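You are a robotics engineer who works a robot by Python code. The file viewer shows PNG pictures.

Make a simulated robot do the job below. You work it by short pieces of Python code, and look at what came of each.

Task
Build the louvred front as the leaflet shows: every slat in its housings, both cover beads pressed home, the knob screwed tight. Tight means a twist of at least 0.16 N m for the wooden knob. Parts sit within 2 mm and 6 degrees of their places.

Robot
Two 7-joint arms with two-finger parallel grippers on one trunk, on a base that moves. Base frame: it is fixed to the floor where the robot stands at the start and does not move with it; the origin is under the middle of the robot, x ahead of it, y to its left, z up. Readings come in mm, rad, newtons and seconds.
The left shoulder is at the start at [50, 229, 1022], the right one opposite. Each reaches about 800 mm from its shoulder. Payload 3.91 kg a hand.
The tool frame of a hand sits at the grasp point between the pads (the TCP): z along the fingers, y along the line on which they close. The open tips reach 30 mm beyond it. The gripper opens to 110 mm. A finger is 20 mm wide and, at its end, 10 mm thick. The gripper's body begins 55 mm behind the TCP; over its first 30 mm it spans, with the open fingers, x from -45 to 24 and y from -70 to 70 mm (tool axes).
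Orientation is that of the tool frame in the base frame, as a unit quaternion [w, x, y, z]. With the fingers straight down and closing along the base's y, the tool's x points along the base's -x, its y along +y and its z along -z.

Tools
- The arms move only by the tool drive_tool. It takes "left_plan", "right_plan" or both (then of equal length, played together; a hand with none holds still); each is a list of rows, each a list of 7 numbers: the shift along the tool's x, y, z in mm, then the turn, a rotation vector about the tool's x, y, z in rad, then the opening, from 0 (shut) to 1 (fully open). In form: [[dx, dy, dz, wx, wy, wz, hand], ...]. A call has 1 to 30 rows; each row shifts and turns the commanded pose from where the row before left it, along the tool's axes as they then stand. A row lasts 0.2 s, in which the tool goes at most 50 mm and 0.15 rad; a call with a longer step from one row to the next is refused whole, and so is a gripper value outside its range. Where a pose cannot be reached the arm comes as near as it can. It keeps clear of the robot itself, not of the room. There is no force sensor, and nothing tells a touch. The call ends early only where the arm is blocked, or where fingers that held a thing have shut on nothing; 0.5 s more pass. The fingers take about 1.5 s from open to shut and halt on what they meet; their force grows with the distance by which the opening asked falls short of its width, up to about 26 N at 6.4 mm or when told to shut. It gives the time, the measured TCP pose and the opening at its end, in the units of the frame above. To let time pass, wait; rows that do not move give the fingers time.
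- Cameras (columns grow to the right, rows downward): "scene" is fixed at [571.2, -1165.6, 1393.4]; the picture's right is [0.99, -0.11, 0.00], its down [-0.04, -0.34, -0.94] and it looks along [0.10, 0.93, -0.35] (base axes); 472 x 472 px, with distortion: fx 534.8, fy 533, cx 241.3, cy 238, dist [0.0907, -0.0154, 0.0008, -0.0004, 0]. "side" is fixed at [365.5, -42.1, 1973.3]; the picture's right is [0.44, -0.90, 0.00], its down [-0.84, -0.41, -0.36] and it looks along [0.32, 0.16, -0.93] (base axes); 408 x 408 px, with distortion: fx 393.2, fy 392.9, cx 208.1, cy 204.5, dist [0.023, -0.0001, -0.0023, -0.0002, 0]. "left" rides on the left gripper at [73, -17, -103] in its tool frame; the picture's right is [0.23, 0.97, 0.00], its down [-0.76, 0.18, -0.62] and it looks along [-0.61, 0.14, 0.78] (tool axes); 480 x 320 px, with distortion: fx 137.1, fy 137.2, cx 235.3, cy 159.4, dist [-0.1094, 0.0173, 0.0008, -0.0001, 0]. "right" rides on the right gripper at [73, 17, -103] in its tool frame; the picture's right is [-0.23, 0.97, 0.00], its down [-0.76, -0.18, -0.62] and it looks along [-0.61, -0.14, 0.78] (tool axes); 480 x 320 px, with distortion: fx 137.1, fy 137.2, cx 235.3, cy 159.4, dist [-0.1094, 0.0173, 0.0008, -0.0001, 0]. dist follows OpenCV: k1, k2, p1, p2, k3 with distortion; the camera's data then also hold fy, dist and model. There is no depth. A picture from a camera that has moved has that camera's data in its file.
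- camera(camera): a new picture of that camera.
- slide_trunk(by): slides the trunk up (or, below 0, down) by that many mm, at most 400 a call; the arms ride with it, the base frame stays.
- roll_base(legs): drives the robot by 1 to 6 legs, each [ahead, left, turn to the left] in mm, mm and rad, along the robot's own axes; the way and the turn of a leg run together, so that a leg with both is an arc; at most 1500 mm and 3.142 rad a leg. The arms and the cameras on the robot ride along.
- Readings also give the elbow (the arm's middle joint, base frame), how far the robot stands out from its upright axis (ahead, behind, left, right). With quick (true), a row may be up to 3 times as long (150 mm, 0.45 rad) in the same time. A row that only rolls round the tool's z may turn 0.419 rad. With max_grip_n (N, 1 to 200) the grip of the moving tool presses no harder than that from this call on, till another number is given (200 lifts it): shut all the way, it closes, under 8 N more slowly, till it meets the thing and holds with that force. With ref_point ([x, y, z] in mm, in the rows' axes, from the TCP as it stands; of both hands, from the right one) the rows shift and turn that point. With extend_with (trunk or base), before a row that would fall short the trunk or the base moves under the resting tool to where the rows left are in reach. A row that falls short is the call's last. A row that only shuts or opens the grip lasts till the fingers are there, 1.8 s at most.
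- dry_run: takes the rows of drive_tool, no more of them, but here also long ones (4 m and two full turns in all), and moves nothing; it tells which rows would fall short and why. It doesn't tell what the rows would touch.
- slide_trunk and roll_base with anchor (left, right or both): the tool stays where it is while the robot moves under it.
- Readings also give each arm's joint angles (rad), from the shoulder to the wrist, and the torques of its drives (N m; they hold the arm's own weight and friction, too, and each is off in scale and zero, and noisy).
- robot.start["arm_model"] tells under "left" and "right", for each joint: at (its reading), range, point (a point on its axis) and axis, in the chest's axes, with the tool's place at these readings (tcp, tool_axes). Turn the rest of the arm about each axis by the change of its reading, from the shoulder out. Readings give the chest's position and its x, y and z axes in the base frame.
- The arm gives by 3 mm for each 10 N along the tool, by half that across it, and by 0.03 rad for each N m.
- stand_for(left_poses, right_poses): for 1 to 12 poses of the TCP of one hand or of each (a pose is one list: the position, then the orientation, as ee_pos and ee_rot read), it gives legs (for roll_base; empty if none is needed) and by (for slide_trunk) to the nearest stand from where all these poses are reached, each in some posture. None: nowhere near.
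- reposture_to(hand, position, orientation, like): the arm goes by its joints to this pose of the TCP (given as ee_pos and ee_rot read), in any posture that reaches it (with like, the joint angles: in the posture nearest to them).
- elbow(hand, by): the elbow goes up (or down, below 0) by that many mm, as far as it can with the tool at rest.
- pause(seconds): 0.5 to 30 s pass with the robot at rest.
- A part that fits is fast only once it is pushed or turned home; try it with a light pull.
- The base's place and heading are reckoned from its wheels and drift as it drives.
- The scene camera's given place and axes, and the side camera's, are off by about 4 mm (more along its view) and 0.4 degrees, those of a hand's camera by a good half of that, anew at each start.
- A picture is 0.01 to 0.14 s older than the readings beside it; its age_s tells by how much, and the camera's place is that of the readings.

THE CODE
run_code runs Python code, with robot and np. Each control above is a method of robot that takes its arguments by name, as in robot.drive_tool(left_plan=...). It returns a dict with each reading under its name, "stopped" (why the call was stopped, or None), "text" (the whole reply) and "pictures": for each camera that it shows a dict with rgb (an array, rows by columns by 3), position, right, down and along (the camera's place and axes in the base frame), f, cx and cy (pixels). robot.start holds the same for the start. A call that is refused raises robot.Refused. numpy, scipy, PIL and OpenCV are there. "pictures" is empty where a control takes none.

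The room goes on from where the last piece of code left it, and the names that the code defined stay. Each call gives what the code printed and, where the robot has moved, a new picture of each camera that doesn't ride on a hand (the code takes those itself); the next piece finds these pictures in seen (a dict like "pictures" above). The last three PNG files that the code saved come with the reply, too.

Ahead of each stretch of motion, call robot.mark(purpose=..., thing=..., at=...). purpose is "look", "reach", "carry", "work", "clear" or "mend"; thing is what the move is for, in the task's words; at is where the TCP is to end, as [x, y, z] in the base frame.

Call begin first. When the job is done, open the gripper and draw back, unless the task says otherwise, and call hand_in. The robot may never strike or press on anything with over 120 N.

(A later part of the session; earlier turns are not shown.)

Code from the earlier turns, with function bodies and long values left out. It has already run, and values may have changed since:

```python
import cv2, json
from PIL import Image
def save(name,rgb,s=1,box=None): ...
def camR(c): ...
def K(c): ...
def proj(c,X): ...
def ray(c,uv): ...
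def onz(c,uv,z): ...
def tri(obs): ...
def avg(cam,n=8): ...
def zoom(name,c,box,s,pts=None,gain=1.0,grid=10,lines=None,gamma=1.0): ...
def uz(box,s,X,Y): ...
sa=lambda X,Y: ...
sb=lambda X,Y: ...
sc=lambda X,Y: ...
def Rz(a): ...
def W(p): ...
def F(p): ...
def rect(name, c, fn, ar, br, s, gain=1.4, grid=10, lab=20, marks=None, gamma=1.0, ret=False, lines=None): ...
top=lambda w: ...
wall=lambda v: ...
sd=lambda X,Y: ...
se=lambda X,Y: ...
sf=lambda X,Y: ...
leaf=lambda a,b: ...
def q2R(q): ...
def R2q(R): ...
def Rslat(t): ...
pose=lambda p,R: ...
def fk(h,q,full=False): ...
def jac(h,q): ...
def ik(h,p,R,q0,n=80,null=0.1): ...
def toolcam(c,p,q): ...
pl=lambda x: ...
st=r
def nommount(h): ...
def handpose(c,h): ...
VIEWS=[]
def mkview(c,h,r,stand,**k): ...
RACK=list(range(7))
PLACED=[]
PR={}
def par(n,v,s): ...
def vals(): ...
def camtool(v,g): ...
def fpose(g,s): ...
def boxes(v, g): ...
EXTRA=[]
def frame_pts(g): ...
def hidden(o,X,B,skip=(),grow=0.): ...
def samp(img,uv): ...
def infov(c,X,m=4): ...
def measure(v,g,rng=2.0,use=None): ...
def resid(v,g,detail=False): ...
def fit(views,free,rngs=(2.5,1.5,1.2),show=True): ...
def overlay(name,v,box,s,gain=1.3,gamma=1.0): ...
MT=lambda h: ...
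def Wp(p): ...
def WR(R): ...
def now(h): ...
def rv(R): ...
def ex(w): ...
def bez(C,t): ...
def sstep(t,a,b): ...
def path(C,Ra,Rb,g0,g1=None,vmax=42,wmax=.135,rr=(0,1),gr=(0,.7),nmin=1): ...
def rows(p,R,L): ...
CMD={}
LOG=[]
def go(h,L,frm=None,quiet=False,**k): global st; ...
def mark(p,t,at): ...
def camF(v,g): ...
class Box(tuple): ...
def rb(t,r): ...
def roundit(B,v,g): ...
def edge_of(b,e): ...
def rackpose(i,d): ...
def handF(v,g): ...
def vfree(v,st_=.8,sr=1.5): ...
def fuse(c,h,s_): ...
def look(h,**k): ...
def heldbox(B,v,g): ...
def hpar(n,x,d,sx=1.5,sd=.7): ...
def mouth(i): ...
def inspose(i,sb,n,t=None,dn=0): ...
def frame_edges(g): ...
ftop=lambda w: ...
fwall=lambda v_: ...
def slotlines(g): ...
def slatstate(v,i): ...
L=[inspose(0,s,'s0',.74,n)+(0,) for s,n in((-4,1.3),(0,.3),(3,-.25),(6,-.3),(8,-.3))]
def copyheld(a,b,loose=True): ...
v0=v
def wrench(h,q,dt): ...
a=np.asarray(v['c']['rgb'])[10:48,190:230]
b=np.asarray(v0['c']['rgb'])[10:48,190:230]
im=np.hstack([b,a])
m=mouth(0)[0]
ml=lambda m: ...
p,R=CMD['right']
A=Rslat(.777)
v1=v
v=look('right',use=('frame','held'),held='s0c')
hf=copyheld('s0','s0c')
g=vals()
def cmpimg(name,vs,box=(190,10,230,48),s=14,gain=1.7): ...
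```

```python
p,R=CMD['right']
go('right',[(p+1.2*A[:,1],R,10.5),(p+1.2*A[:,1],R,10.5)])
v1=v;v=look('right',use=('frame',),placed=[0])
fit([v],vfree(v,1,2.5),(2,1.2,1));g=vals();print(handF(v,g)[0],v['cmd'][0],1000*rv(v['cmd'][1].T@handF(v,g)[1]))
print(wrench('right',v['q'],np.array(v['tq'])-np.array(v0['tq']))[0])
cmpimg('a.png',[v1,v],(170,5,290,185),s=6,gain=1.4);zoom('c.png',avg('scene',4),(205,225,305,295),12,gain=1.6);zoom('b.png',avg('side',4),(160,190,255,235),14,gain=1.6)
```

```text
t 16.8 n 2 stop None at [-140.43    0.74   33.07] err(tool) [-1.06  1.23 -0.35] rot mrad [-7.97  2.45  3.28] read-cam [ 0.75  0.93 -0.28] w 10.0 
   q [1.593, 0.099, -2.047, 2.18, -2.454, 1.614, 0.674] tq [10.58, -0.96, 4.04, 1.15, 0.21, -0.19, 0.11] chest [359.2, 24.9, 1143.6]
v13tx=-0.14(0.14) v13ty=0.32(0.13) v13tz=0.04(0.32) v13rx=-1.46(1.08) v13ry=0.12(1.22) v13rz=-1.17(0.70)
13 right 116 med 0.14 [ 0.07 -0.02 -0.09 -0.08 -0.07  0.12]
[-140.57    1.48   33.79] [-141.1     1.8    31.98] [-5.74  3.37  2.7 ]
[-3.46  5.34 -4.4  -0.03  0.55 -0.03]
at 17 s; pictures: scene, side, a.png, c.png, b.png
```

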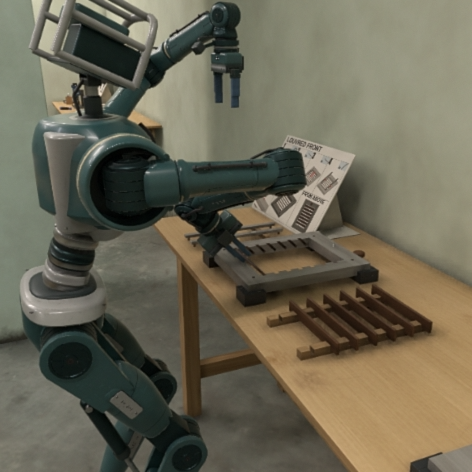

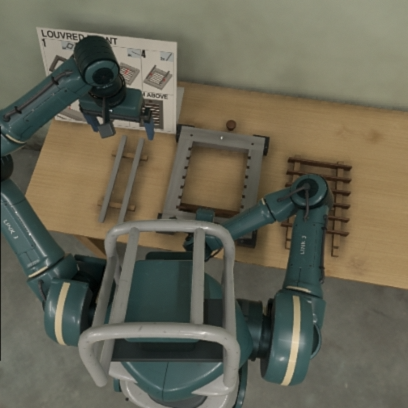

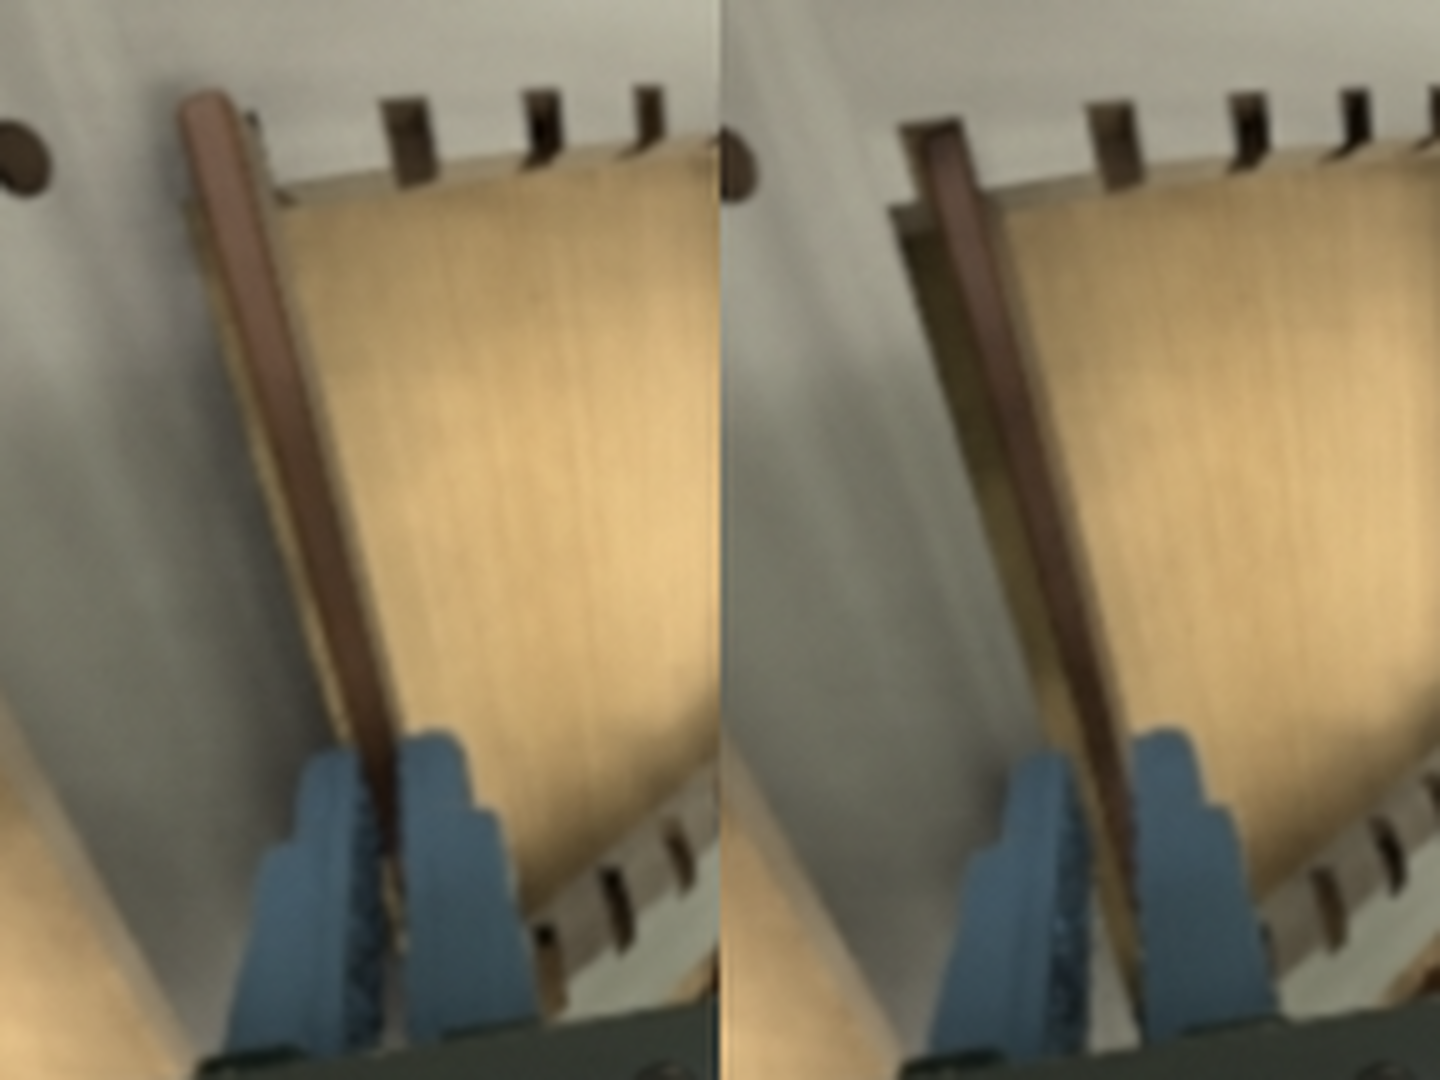

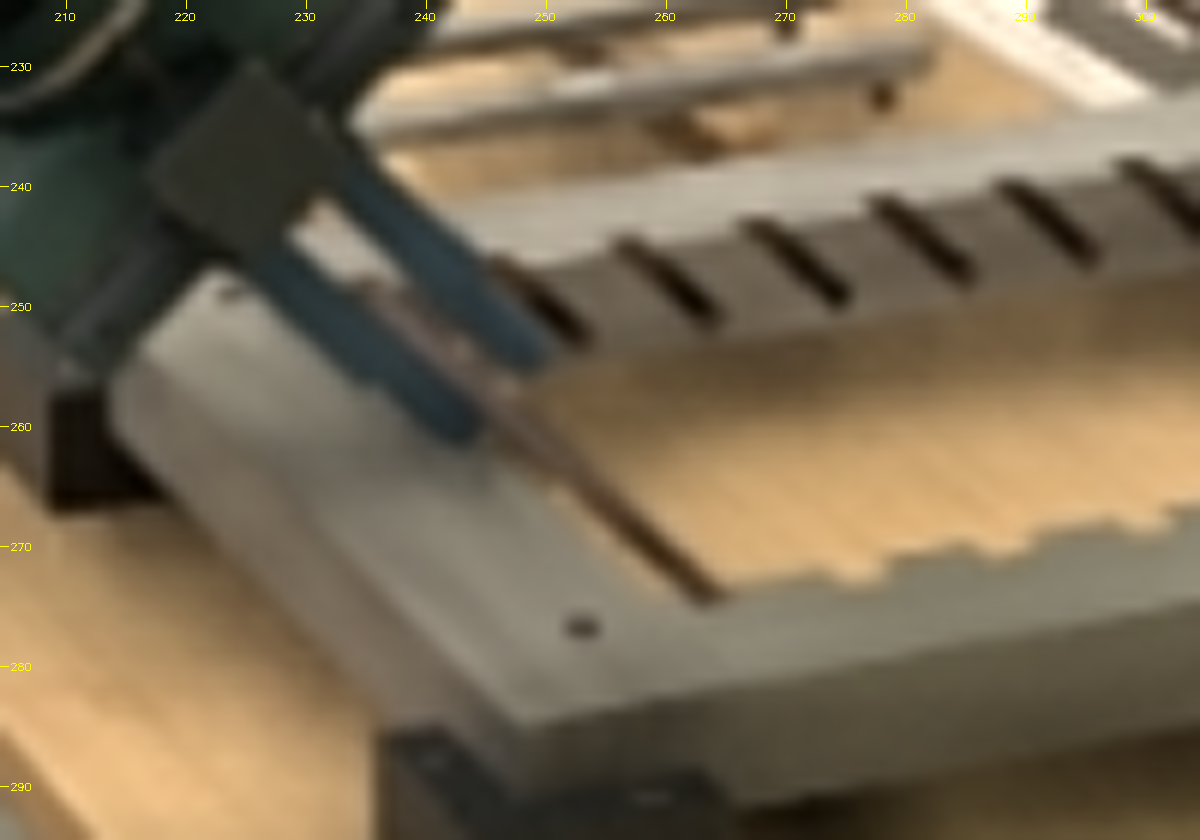

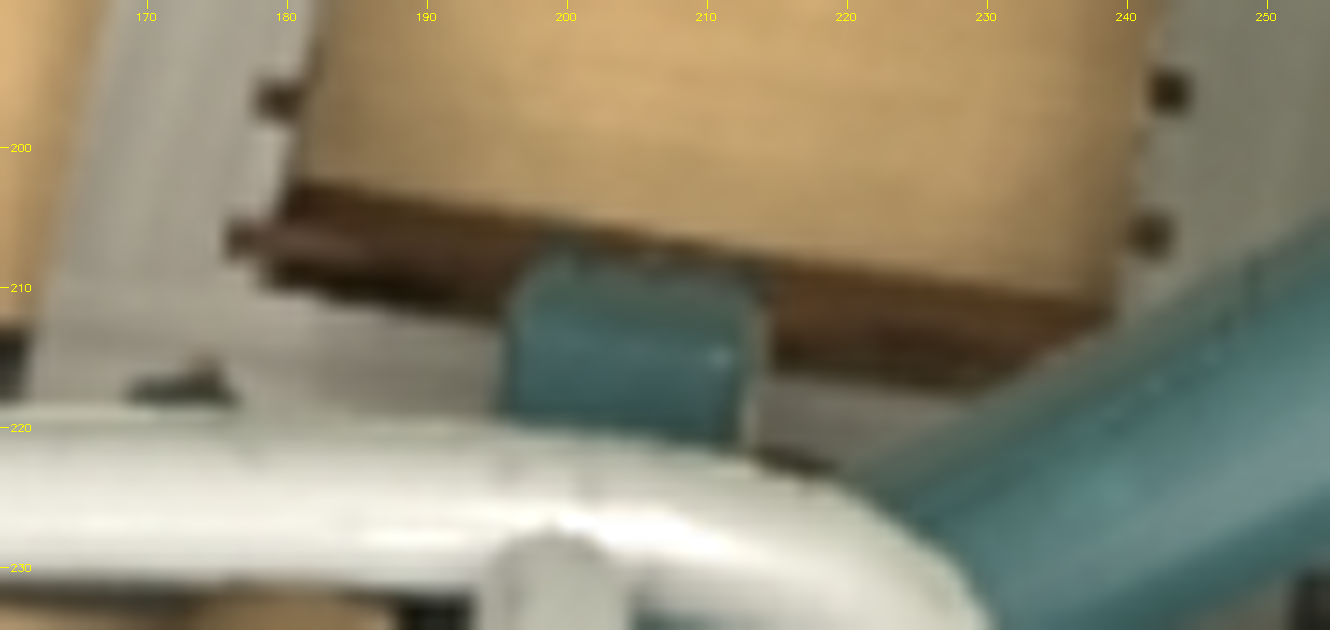

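```python
PLACED.append(0)
for i in range(7): par('ps%d'%i,31.5,2);par('pr%d'%i,0,5)
def placedbox(B,v,g):
    A=Rslat(g['TH']/1000)
    for i in v['placed']:
        B['slat%d'%i]=rb((np.array([g['um']+(i-3)*g['pitch'],0,0])+A@[0,-.4,g['ps%d'%i]-g['SW']/2],A@cv2.Rodrigues(np.array([0,g['pr%d'%i]/1000,0]))[0],np.array([g['SL'],g['ST'],g['SW']])/2),g['SR'])
EXTRA[:]=[roundit,heldbox,placedbox]
def lowest(L,pts):
    return [(int(p[0]),int(p[1]),int(min((p+R@np.array(x))[2] for x in pts))) for p,R,_ in L]
def to_rack(i,d=9.5):
    p,R=CMD['right'];pg,Rg=rackpose(i,d)
    back=22 if i==1 else 34
    p1=p-R[:,2]*back
    mark("clear","slat %d"%i,p1) if False else None
    L=[(p-R[:,2]*back*.35,R,10.5),(p1,R,10.5)]+path([p1,p1+[5,0,55],pg+[0,0,130],pg+[0,0,55],pg],R,Rg,10.5,28,rr=(0,.6),gr=(.1,.6))
    return L
L=to_rack(1);print(lowest(L,[[0,-24,30],[0,24,30]]));print(robot.dry_run(right_plan=rows(*CMD['right'],L))['text'])
mark("reach","second slat",L[-1][0]);go('right',L)
def at_rack(i):
    v=look('right',use=('rack',));fit([v],vfree(v,1.2,2.5),(2.5,1.5,1),False);g=vals();p,R=handF(v,g);b=boxes(v,g)['rack%d'%i]
    o=(b[0]+[0,0,g['SW']/2]-p)@R;print('slat top in tool',o,'cmd err',(p-v['cmd'][0])@R,1000*rv(v['cmd'][1].T@R),'med',np.median(np.abs(resid(v,g,True)[0])).round(2))
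    hpar('s%d'%i,o[0],30-o[2],.7,.6);par('s%dry'%i,1000*rv(R.T@b[1]@Rslat(0))[1],3);return v
v=at_rack(1);overlay('a.png',v,(160,0,480,190),4,1.5)
```

```text
[(-146, 1, 0), (-155, 1, 9), (-154, -3, 21), (-149, -29, 37), (-143, -65, 49), (-137, -102, 57), (-131, -140, 63), (-126, -178, 66), (-120, -216, 66), (-114, -254, 61), (-109, -290, 47), (-105, -317, 21), (-104, -324, -8), (-104, -324, -21)]
every row is in reach
t 20.1 n 14 stop None at [-106.51 -324.04    5.25] err(tool) [ 0.74 -1.61  3.44] rot mrad [ 0.42  6.41 -0.79] read-cam [-2.62  1.85  0.82] w 27.9 
   q [1.674, 1.197, -2.025, 1.97, -1.674, 1.22, -0.785] tq [11.53, -0.87, 5.98, 0.61, -0.09, 0.13, 0.07] chest [359.6, 26.6, 1140.5]
slat top in tool [ 0.33  1.11 17.63] cmd err [-0.46 -1.13  2.87] [-1.01  6.58  1.11] med 0.11
at 20 s; pictures: scene, side, a.png
```

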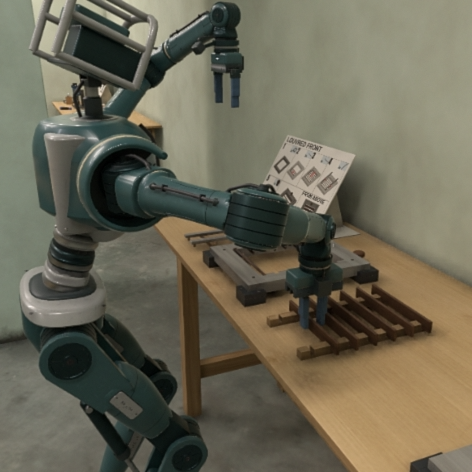

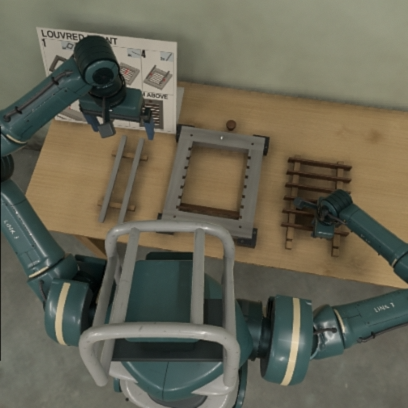

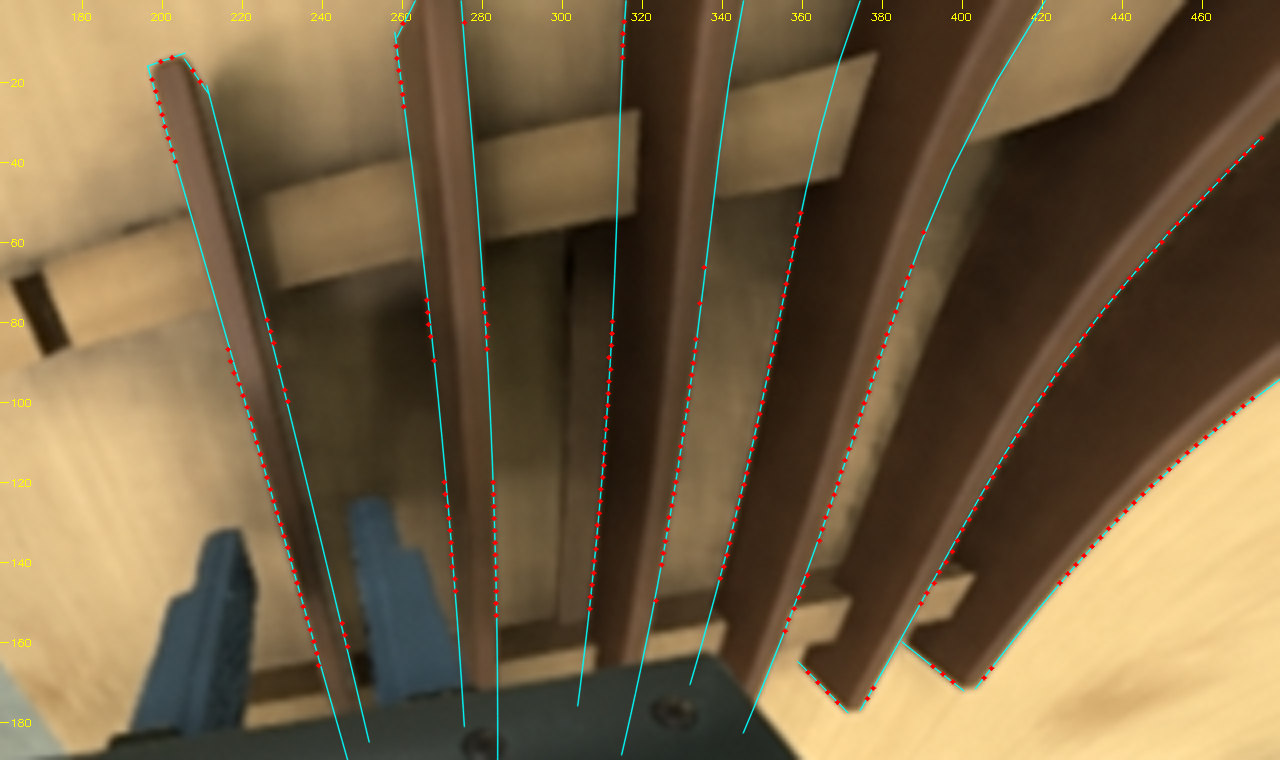

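```python
NAMES=['first','second','third','fourth','fifth','sixth','seventh'];TL=.772
def carry(i,v):
    n='s%d'%i;p,R=handF(v,vals());pg,Rg=rackpose(i,9.5)
    R2=R@ex([0,0,rv(R.T@Rg)[2]]);p2=np.array([pg[0],p[1],p[2]])
    go('right',[(p2,R2,20),(p2,R2,0)],frm=(p,R),quiet=True)
    print('grip',st['right_width']);assert 4.5<st['right_width']<7.5
    RACK.remove(i);pe,Re=inspose(i,-9,n,TL,2.2);p1=p2+[0,0,24];ph=pe+[-14,0,40]
    L=[(p2+[0,0,8],R2,0),(p1,R2,0)]+path([p1,p1+[0,0,75],[max(pe[0]+10,-110),-90,115],ph,pe],R2,Re,0,rr=(.2,.92))
    print(lowest(L,[[s*102,-3,51] for s in(-1,1)]))
    d=robot.dry_run(right_plan=rows(p2,R2,L))['text'];assert d.startswith('every row'),d
    mark("carry",NAMES[i]+" slat",inspose(i,22,n,TL)[0]);go('right',L)
    return at_mouth(i)
def at_mouth(i):
    n='s%d'%i;v=look('right',use=('frame','held'),held=n)
    fit([v],vfree(v,1,2)+MT(n),(2.5,1.3,1));slatstate(v,i);p,R=handF(v,vals());print('cmd err',(p-v['cmd'][0])@R,1000*rv(v['cmd'][1].T@R));return v
v=carry(1,v);overlay('a.png',v,(60,0,330,190),5,1.3)
```

```text
grip 6.1
[(-104, -325, -37), (-104, -325, -21), (-104, -322, -8), (-105, -298, 14), (-106, -260, 29), (-107, -219, 38), (-109, -177, 42), (-111, -136, 43), (-113, -97, 42), (-116, -62, 39), (-118, -29, 31), (-118, -4, 14), (-114, 0, 1)]
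t 23.8 n 13 stop None at [-115.37    0.56   42.14] err(tool) [ 1.01  0.52 -1.29] rot mrad [ 5.75 -2.44 -3.42] read-cam [-1.9   0.51  0.95] w 6.0 
   q [1.616, 0.141, -2.033, 2.14, -2.461, 1.569, 0.606] tq [13.45, 0.17, 5.58, 0.91, -0.69, 0.4, 0.04] chest [360.0, 26.2, 1141.4]
v15tx=-0.02(0.09) v15ty=0.06(0.11) v15tz=0.70(0.25) v15rx=-0.99(1.06) v15ry=-1.21(1.14) v15rz=-0.47(0.62) s1tx=-0.12(0.22) s1ty=0.11(0.18) s1tz=12.23(0.57) s1rx=0.29(7.19) s1ry=-6.88(2.97) s1rz=1.97(2.04)
15 right 192 med 0.13 [ 0.07 -0.03 -0.02 -0.06  0.    0.03]
slat lower edge (v,n,s): left [100.83   3.3   -9.22] right [-101.61    3.51   -9.81] lean 43.9
cmd err [ 0.19  1.32 -0.66] [ 4.97 -2.63 -2.97]
at 24 s; pictures: scene, side, a.png
```

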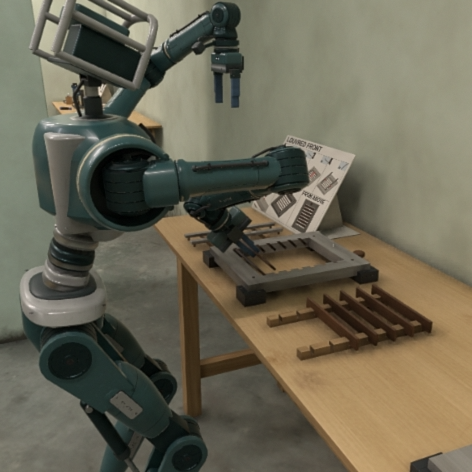

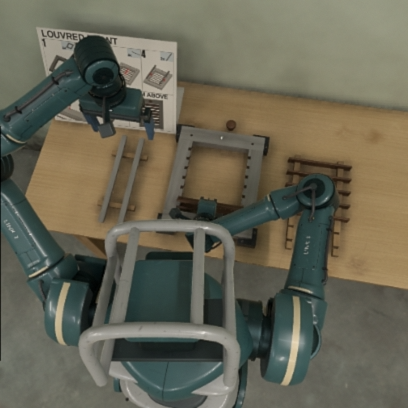

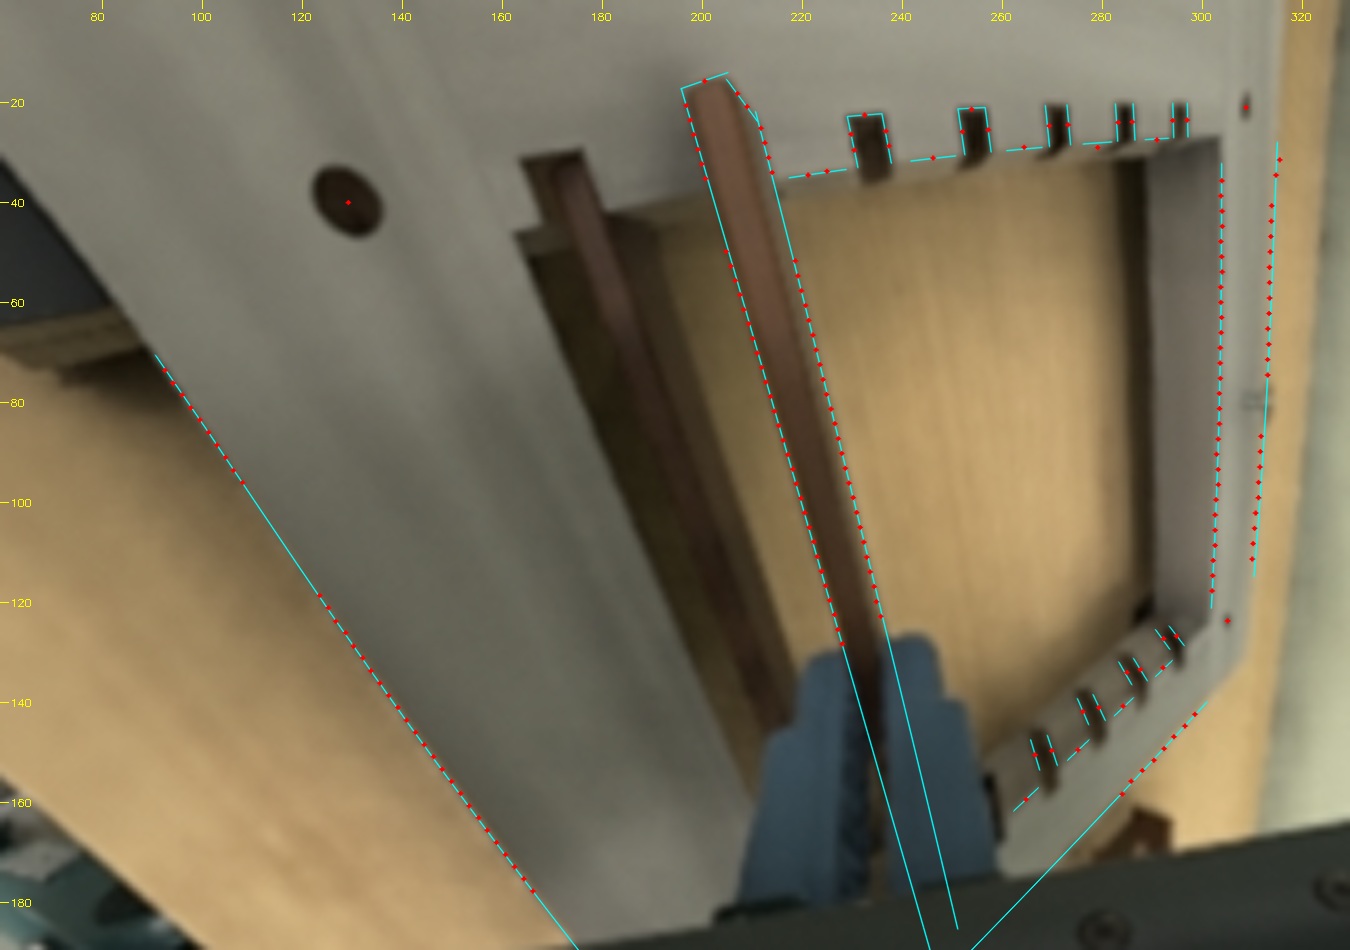

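```python
def insert(i,v,se=None):
    n='s%d'%i;g=vals();p,R=handF(v,g);se=se or min(24,33-g[n+'tz'])
    L=[inspose(i,s,n,TL,dn)+(0,) for s,dn in((-5,1.4),(-1,.4),(3,-.15),(9,-.1),(se-5,0),(se,0))]
    go('right',L,frm=(p,R),quiet=True)
    v2=look('right',use=('frame','held'),held=n+'b');hf=copyheld(n,n+'b')
    fit([v2],vfree(v2,1,2.5)+hf,(2,1.2,1),False);slatstate(v2,i);g=vals();p,R=handF(v2,g);e=(p-v2['cmd'][0])@R;er=1000*rv(v2['cmd'][1].T@R)
    sl=np.array([g[k]-g[k2] for k,k2 in zip(hf,MT(n))])
    print('aim',se,'cmd err',e,er,'slip',sl,'wrench',wrench('right',v2['q'],np.array(v2['tq'])-np.array(v['tq']))[0],'w',st['right_width'])
    v2['ok']=abs(e[2])<1.6 and abs(sl[0])<.5 and abs(sl[2])<1 and not st['stopped'];return v2
v2=insert(1,v);print(v2['ok']);cmpimg('a.png',[v,v2],(150,5,270,185),s=6,gain=1.4)
```

```text
slat lower edge (v,n,s): left [101.23   0.06  21.64] right [-101.22   -0.02   22.31] lean 44.8
aim 20.768372149422078 cmd err [-0.16 -0.36  1.44] [-7.77  1.21  0.32] slip [ 0.04 -0.03  0.24 -1.6   2.08  0.04] wrench [-4.02  4.87 -2.23  0.55  0.88 -0.17] w 6.0
True
at 25 s; pictures: scene, side, a.png
```

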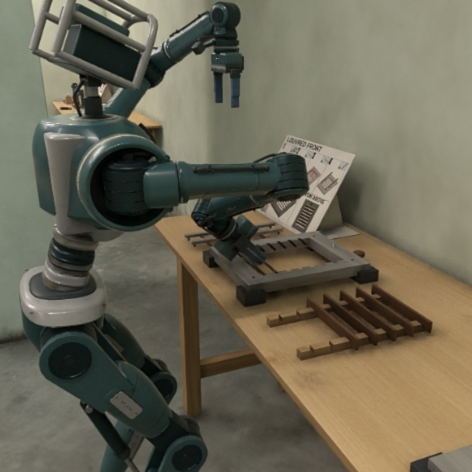

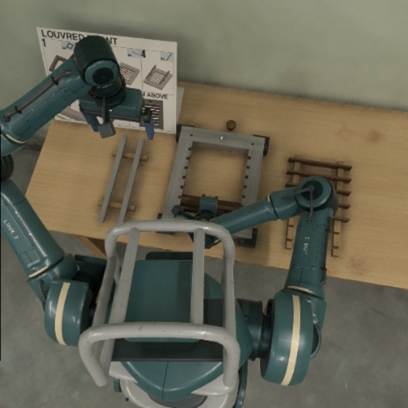

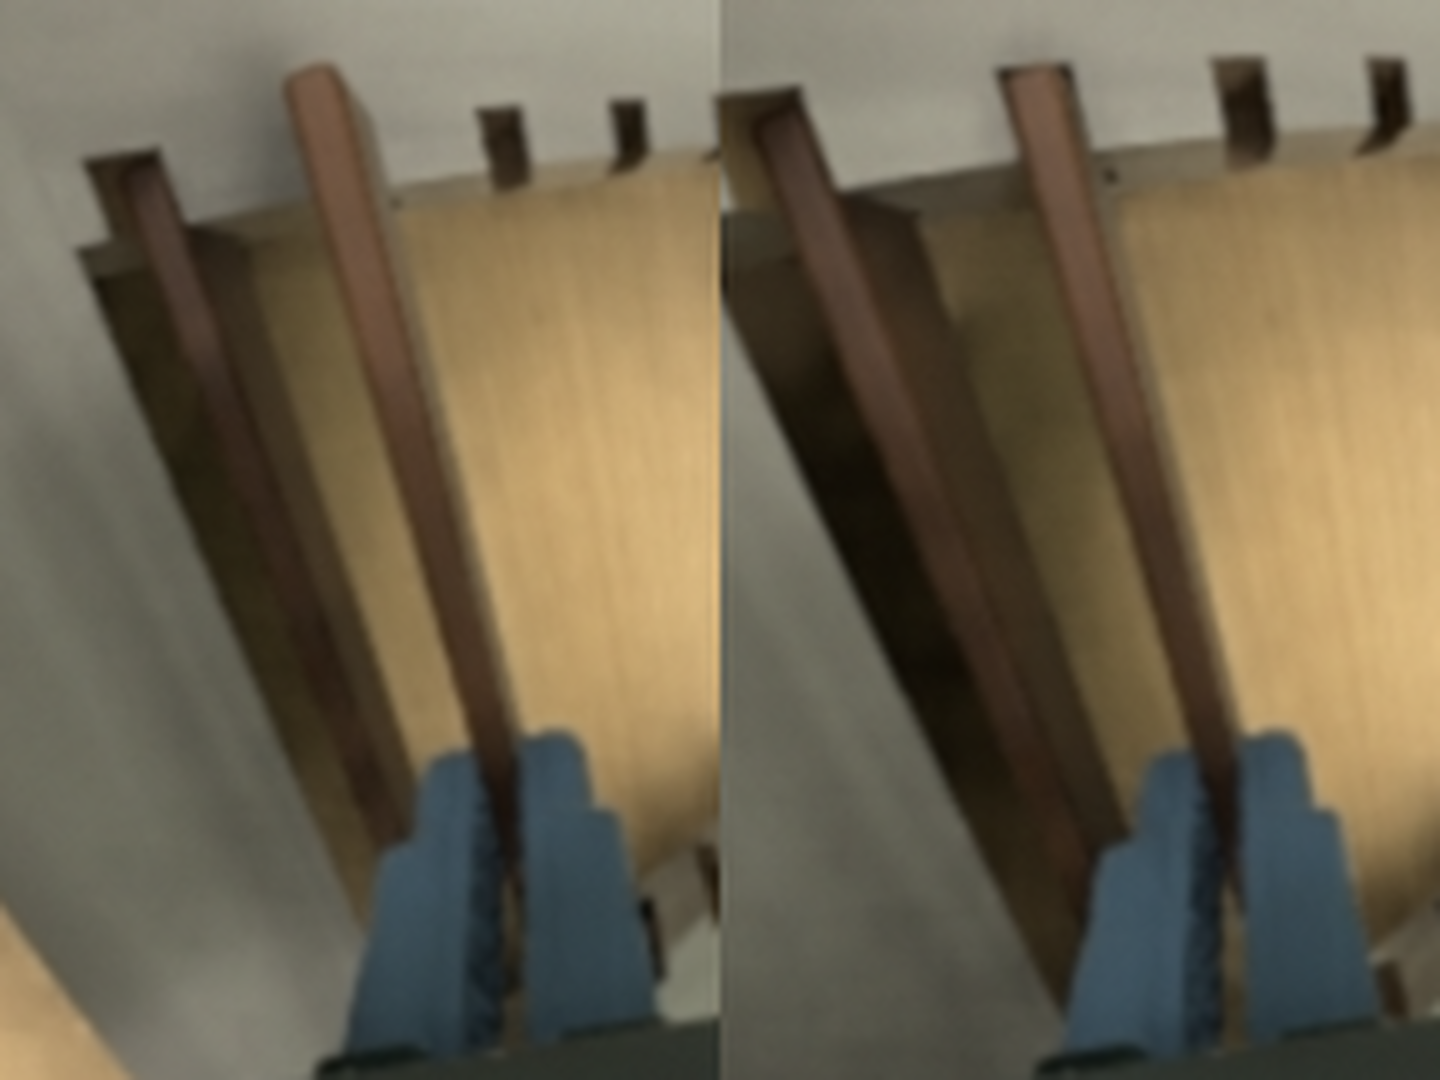

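```python
def release(i):
    p,R=CMD['right'];mark("clear",NAMES[i]+" slat",p-R[:,2]*34)
    go('right',[(p,R,10.5)],quiet=True);PLACED.append(i)
    v=look('right',use=('frame',));fit([v],vfree(v,1,2.5),(2,1.2,1),False);print('released',st['right_width'],st['time']);return v
def fetch(i):
    L=to_rack(i,8);d=robot.dry_run(right_plan=rows(*CMD['right'],L))['text'];assert d.startswith('every row'),d
    print(lowest(L,[[0,-24,30],[0,24,30]]))
    mark("reach",NAMES[i]+" slat",L[-1][0]);go('right',L,quiet=True);return at_rack(i)
v3=release(1);cmpimg('a.png',[v2,v3],(130,0,290,70),s=5,gain=1.4)
assert st['right_width']>8.5
v=fetch(2);assert 7<PR['s2tz'][0]<14
v=carry(2,v);overlay('b.png',v,(40,0,330,190),5,1.3)
```

```text
released 11.2 26.0
[(-104, 0, -11), (-119, 0, 4), (-117, -5, 15), (-112, -30, 31), (-105, -66, 44), (-98, -102, 53), (-91, -140, 60), (-85, -178, 64), (-78, -216, 65), (-71, -254, 61), (-65, -289, 48), (-61, -317, 22), (-59, -324, -6), (-59, -325, -19)]
slat top in tool [ 2.22 -0.75 18.3 ] cmd err [-2.38  0.67  3.7 ] [-3.48  7.21 -2.65] med 0.1
grip 5.8
[(-59, -327, -37), (-59, -327, -21), (-59, -324, -7), (-61, -300, 15), (-63, -262, 30), (-66, -221, 38), (-70, -179, 42), (-74, -138, 43), (-77, -99, 42), (-81, -64, 39), (-84, -31, 32), (-84, -6, 15), (-81, -2, 2)]
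t 33.2 n 13 stop None at [-78.19   3.21  42.  ] err(tool) [5.56 2.61 1.63] rot mrad [-2.47 -4.45 -1.33] read-cam [-0.62 -0.93 -0.52] w 5.7 
   q [1.644, 0.15, -2.053, 2.042, -2.45, 1.468, 0.552] tq [13.5, 0.44, 5.39, 0.33, -0.68, 0.4, 0.04] chest [359.0, 26.6, 1143.2]
v19tx=-0.31(0.10) v19ty=-0.55(0.08) v19tz=0.20(0.18) v19rx=-1.03(1.04) v19ry=-1.19(1.09) v19rz=-0.59(0.51) s2tx=1.26(0.24) s2ty=0.13(0.18) s2tz=11.44(0.56) s2rx=5.70(7.34) s2ry=-7.87(2.97) s2rz=2.19(1.99)
19 right 190 med 0.11 [ 0.05 -0.03 -0.11  0.11 -0.03 -0.13]
slat lower edge (v,n,s): left [104.62   3.78  -6.89] right [-97.82   3.45  -8.32] lean 44.0
cmd err [4.68 1.37 1.12] [-1.81 -6.42 -0.52]
at 33 s; pictures: scene, side, a.png, b.png
```

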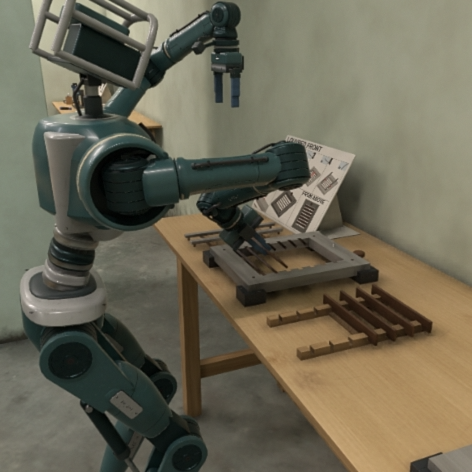

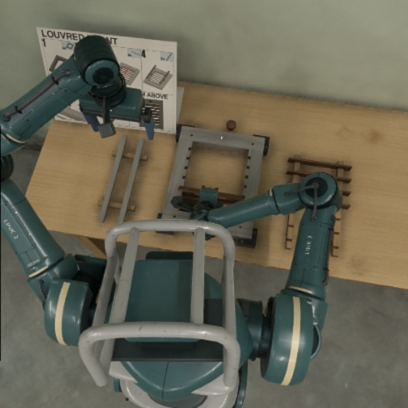

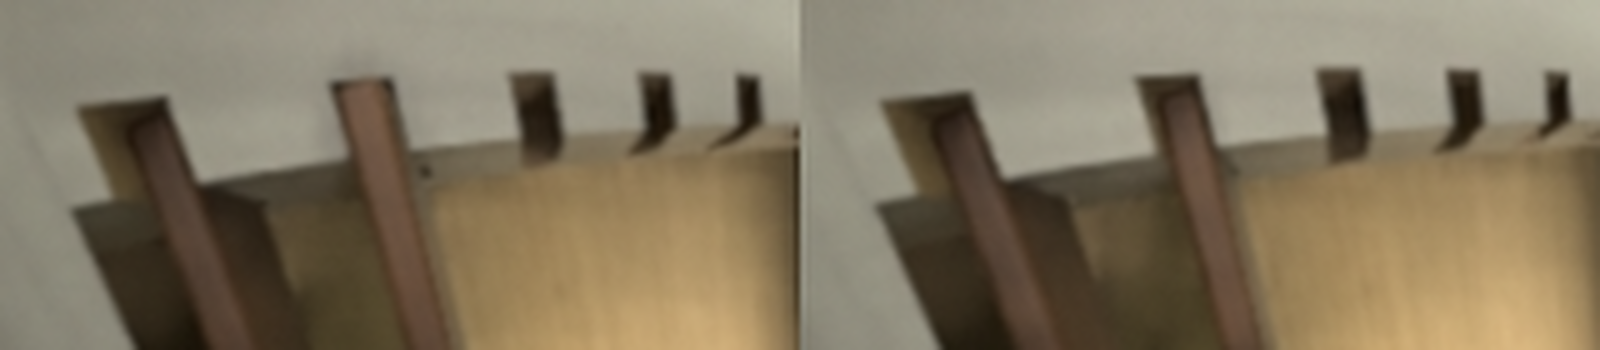

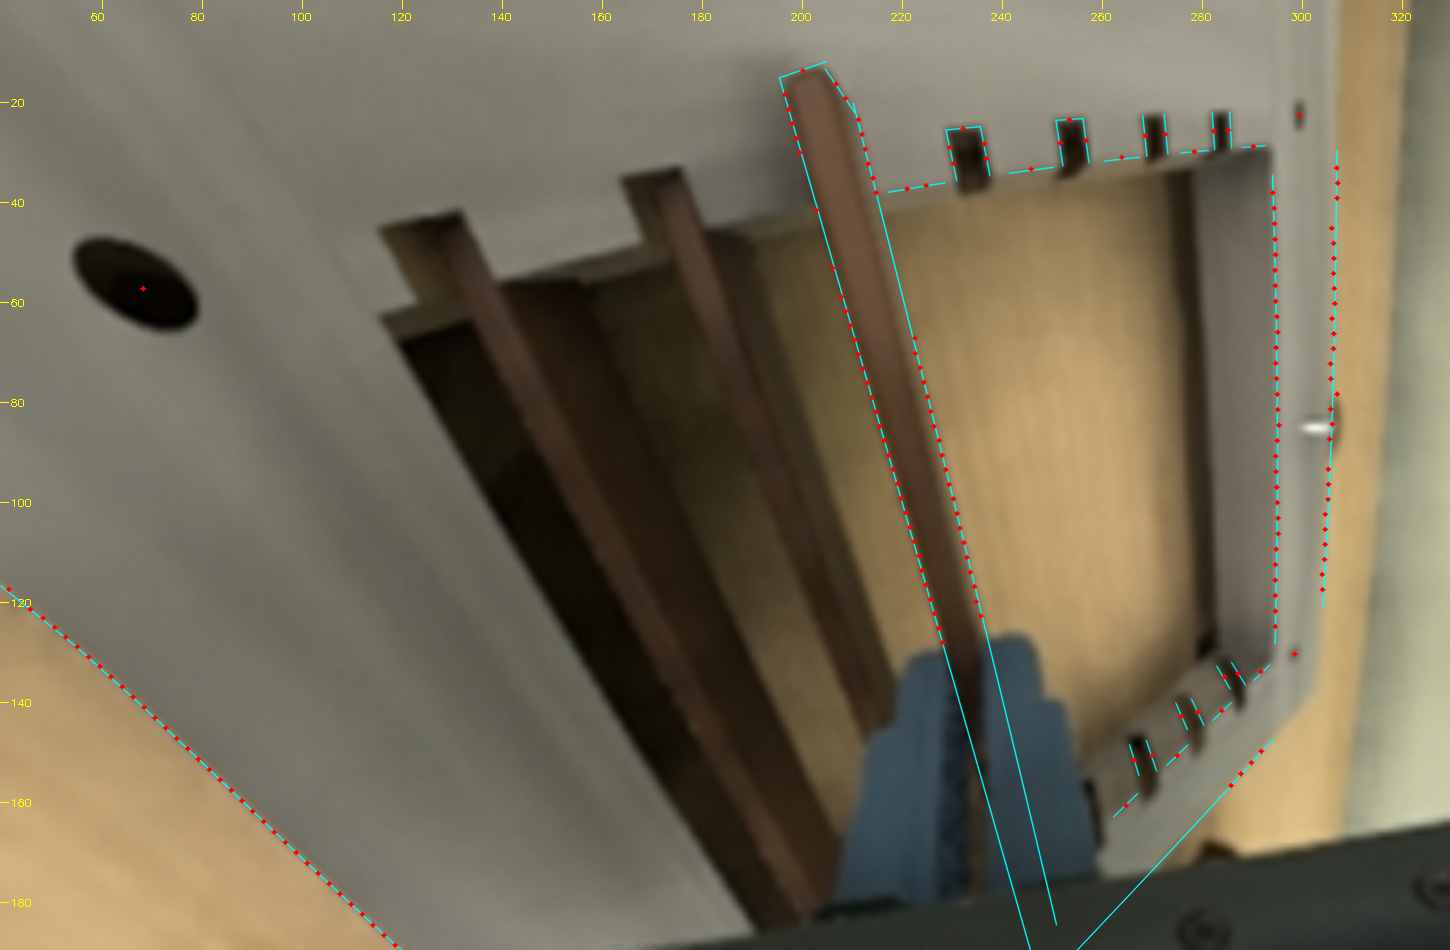

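```python
v=at_mouth(2)
def near(i,v):
    n='s%d'%i;p,R=handF(v,vals());pe,Re=inspose(i,-4.5,n,TL,1.6)
    go('right',[((p+pe)/2+(pe-p)*.15,Re,0),(pe,Re,0)],frm=(p,R),quiet=True);return at_mouth(i)
v=near(2,v)
```

```text
v20tx=-0.31(0.10) v20ty=-0.55(0.08) v20tz=0.20(0.18) v20rx=-1.04(1.05) v20ry=-1.27(1.08) v20rz=-0.59(0.51) s2tx=1.26(0.24) s2ty=0.12(0.18) s2tz=11.44(0.57) s2rx=5.37(7.56) s2ry=-7.86(2.97) s2rz=2.25(2.01)
20 right 188 med 0.11 [ 0.05 -0.03 -0.14  0.13 -0.03 -0.13]
slat lower edge (v,n,s): left [104.62   3.79  -6.89] right [-97.82   3.45  -8.33] lean 44.0
cmd err [4.68 1.37 1.12] [-1.88 -6.42 -0.53]
v21tx=-0.11(0.10) v21ty=-0.06(0.08) v21tz=0.26(0.18) v21rx=-1.17(1.02) v21ry=-0.10(1.07) v21rz=-0.41(0.51) s2tx=1.28(0.24) s2ty=0.12(0.18) s2tz=11.43(0.57) s2rx=9.25(7.44) s2ry=-7.85(2.97) s2rz=2.01(2.05)
21 right 194 med 0.11 [ 0.04 -0.04 -0.13  0.02 -0.02  0.07]
slat lower edge (v,n,s): left [101.3    1.07  -5.33] right [-101.14    2.02   -5.72] lean 43.7
cmd err [ 0.16  0.09 -1.04] [ 0.65 -1.96 -4.41]
at 34 s; pictures: scene, side
```

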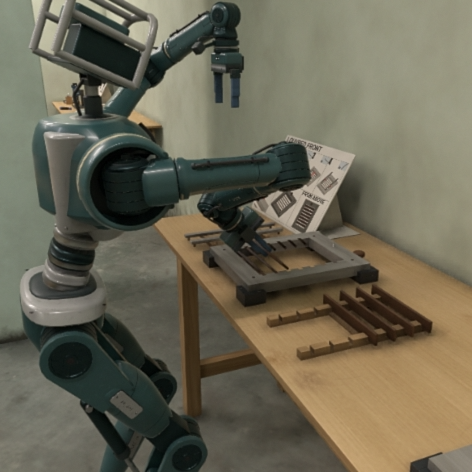

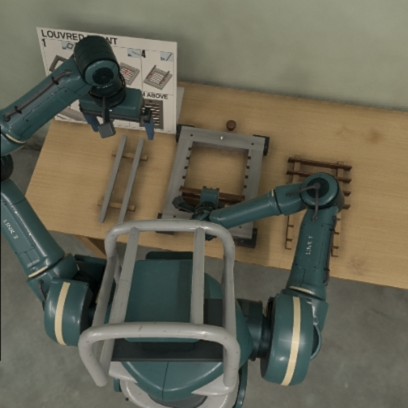

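```python
def insert(i,v,se=None):
    n='s%d'%i;g=vals();p,R=handF(v,g);se=se or min(24,33-g[n+'tz'])
    s_now=((p-inspose(i,0,n,TL)[0])@R)[2]
    L=[inspose(i,s,n,TL,dn)+(0,) for s,dn in((-5,1.4),(-1.5,.5),(3,-.15),(9,-.1),(se-5,0),(se,0)) if s>s_now+1]
    go('right',L,frm=(p,R),quiet=True)
    v2=look('right',use=('frame','held'),held=n+'b');hf=copyheld(n,n+'b')
    fit([v2],vfree(v2,1,2.5)+hf,(2,1.2,1),False);slatstate(v2,i);g=vals();p,R=handF(v2,g);e=(p-v2['cmd'][0])@R;er=1000*rv(v2['cmd'][1].T@R)
    sl=np.array([g[k]-g[k2] for k,k2 in zip(hf,MT(n))])
    print('aim',round(se,1),'cmd err',e,er,'slip',sl,'wrench',wrench('right',v2['q'],np.array(v2['tq'])-np.array(v['tq']))[0],'w',st['right_width'])
    v2['ok']=abs(e[2])<2.5 and abs(sl[0])<.5 and abs(sl[2])<1 and not st['stopped'];return v2
v2=insert(2,v);assert v2['ok']
v3=release(2);cmpimg('a.png',[v2,v3],(130,0,290,70),s=5,gain=1.4)
assert st['right_width']>8.5
v=fetch(3);assert 7<PR['s3tz'][0]<14
v=carry(3,v);overlay('b.png',v,(20,0,330,190),5,1.3)
```

```text
slat lower edge (v,n,s): left [102.41   0.89  16.49] right [-100.01    2.14   19.01] lean 44.0
aim 21.6 cmd err [ 0.73  1.19 -4.39] [-1.85  9.16 -4.62] slip [ 0.    0.16 -0.6  -2.95  3.29 -1.6 ] wrench [ 0.26  3.23 -6.82  0.21  0.61 -0.31] w 5.8
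Traceback (most recent call last):
  File "code31", line 12, in <module>
    v2=insert(2,v);assert v2['ok']
                          ~~^^^^^^
AssertionError
at 35 s; pictures: scene, side
```

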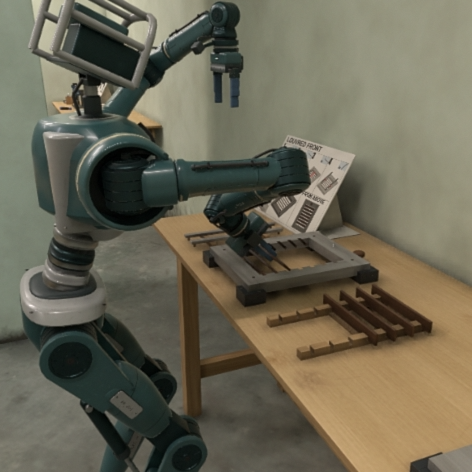

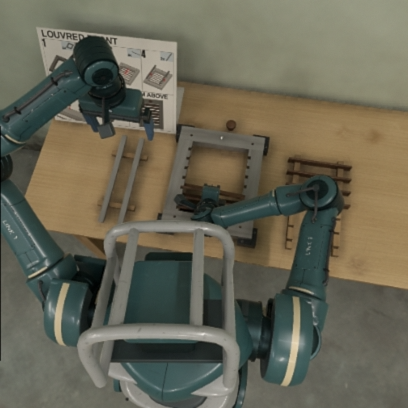

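```python
for l in LOG[-3:]: print(l['st']['time'],l['st']['chest position'],l['st']['chest axes'][0],l['st']['right_joint angles'],l['st']['right_joint torques'],l['st']['stopped'])
print(st['text'][:300])
v2b=look('right',use=('frame','held'),held='s2b')
fit([v2b],vfree(v2b,2,4)+MT('s2b'),(3,2,1.2,1));slatstate(v2b,2)
cmpimg('a.png',[v,v2,v2b],(170,5,270,185),s=5,gain=1.4);overlay('b.png',v2b,(20,0,330,190),5,1.3);zoom('c.png',avg('scene',4),(215,225,315,295),12,gain=1.6)
```

```text
33.2 [359.0, 26.6, 1143.2] [0.9608, 0.2773, 0.0001] [1.644, 0.15, -2.053, 2.042, -2.45, 1.468, 0.552] [13.5, 0.44, 5.39, 0.33, -0.68, 0.4, 0.04] None
33.7 [359.1, 26.6, 1143.0] [0.9608, 0.2773, 0.0] [1.642, 0.164, -2.063, 2.049, -2.464, 1.456, 0.546] [13.64, 0.43, 5.37, 0.09, -0.76, 0.37, 0.03] None
35.2 [358.3, 26.0, 1144.7] [0.9608, 0.2773, 0.0011] [1.611, 0.168, -2.087, 1.984, -2.51, 1.396, 0.527] [12.05, 1.47, 3.01, -1.32, -0.03, 0.73, 0.35] None
time: 35.2
left_ee_pos: [694.3, 318.8, 1259.5]
left_ee_rot: [0.0, -0.141, 0.99, 0.0]
left_width: 110.0
left_joint angles: [2.29, 0.66, -1.58, 1.52, 2.155, -2.007, 0.991]
left_joint torques: [7.72, -0.21, 3.61, -2.27, 0.07, 0.08, 0.07]
left_elbow: [479.7, 482.6, 1310.3]
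right_ee_pos: [779.1, 146.0, 8
v23tx=0.10(0.14) v23ty=-0.40(0.14) v23tz=-0.69(0.15) v23rx=-1.99(1.25) v23ry=1.70(1.11) v23rz=-0.85(0.91) s2btx=1.35(0.67) s2bty=0.28(0.23) s2btz=10.75(1.24) s2brx=70.09(10.58) s2bry=-5.86(14.17) s2brz=1.88(2.63)
23 right 177 med 0.14 [-0.09 -0.02 -0.05  0.1 ]
slat lower edge (v,n,s): left [102.45  -0.77  16.65] right [-99.98   0.25  18.84] lean 40.3
at 35 s; pictures: a.png, b.png, c.png
```

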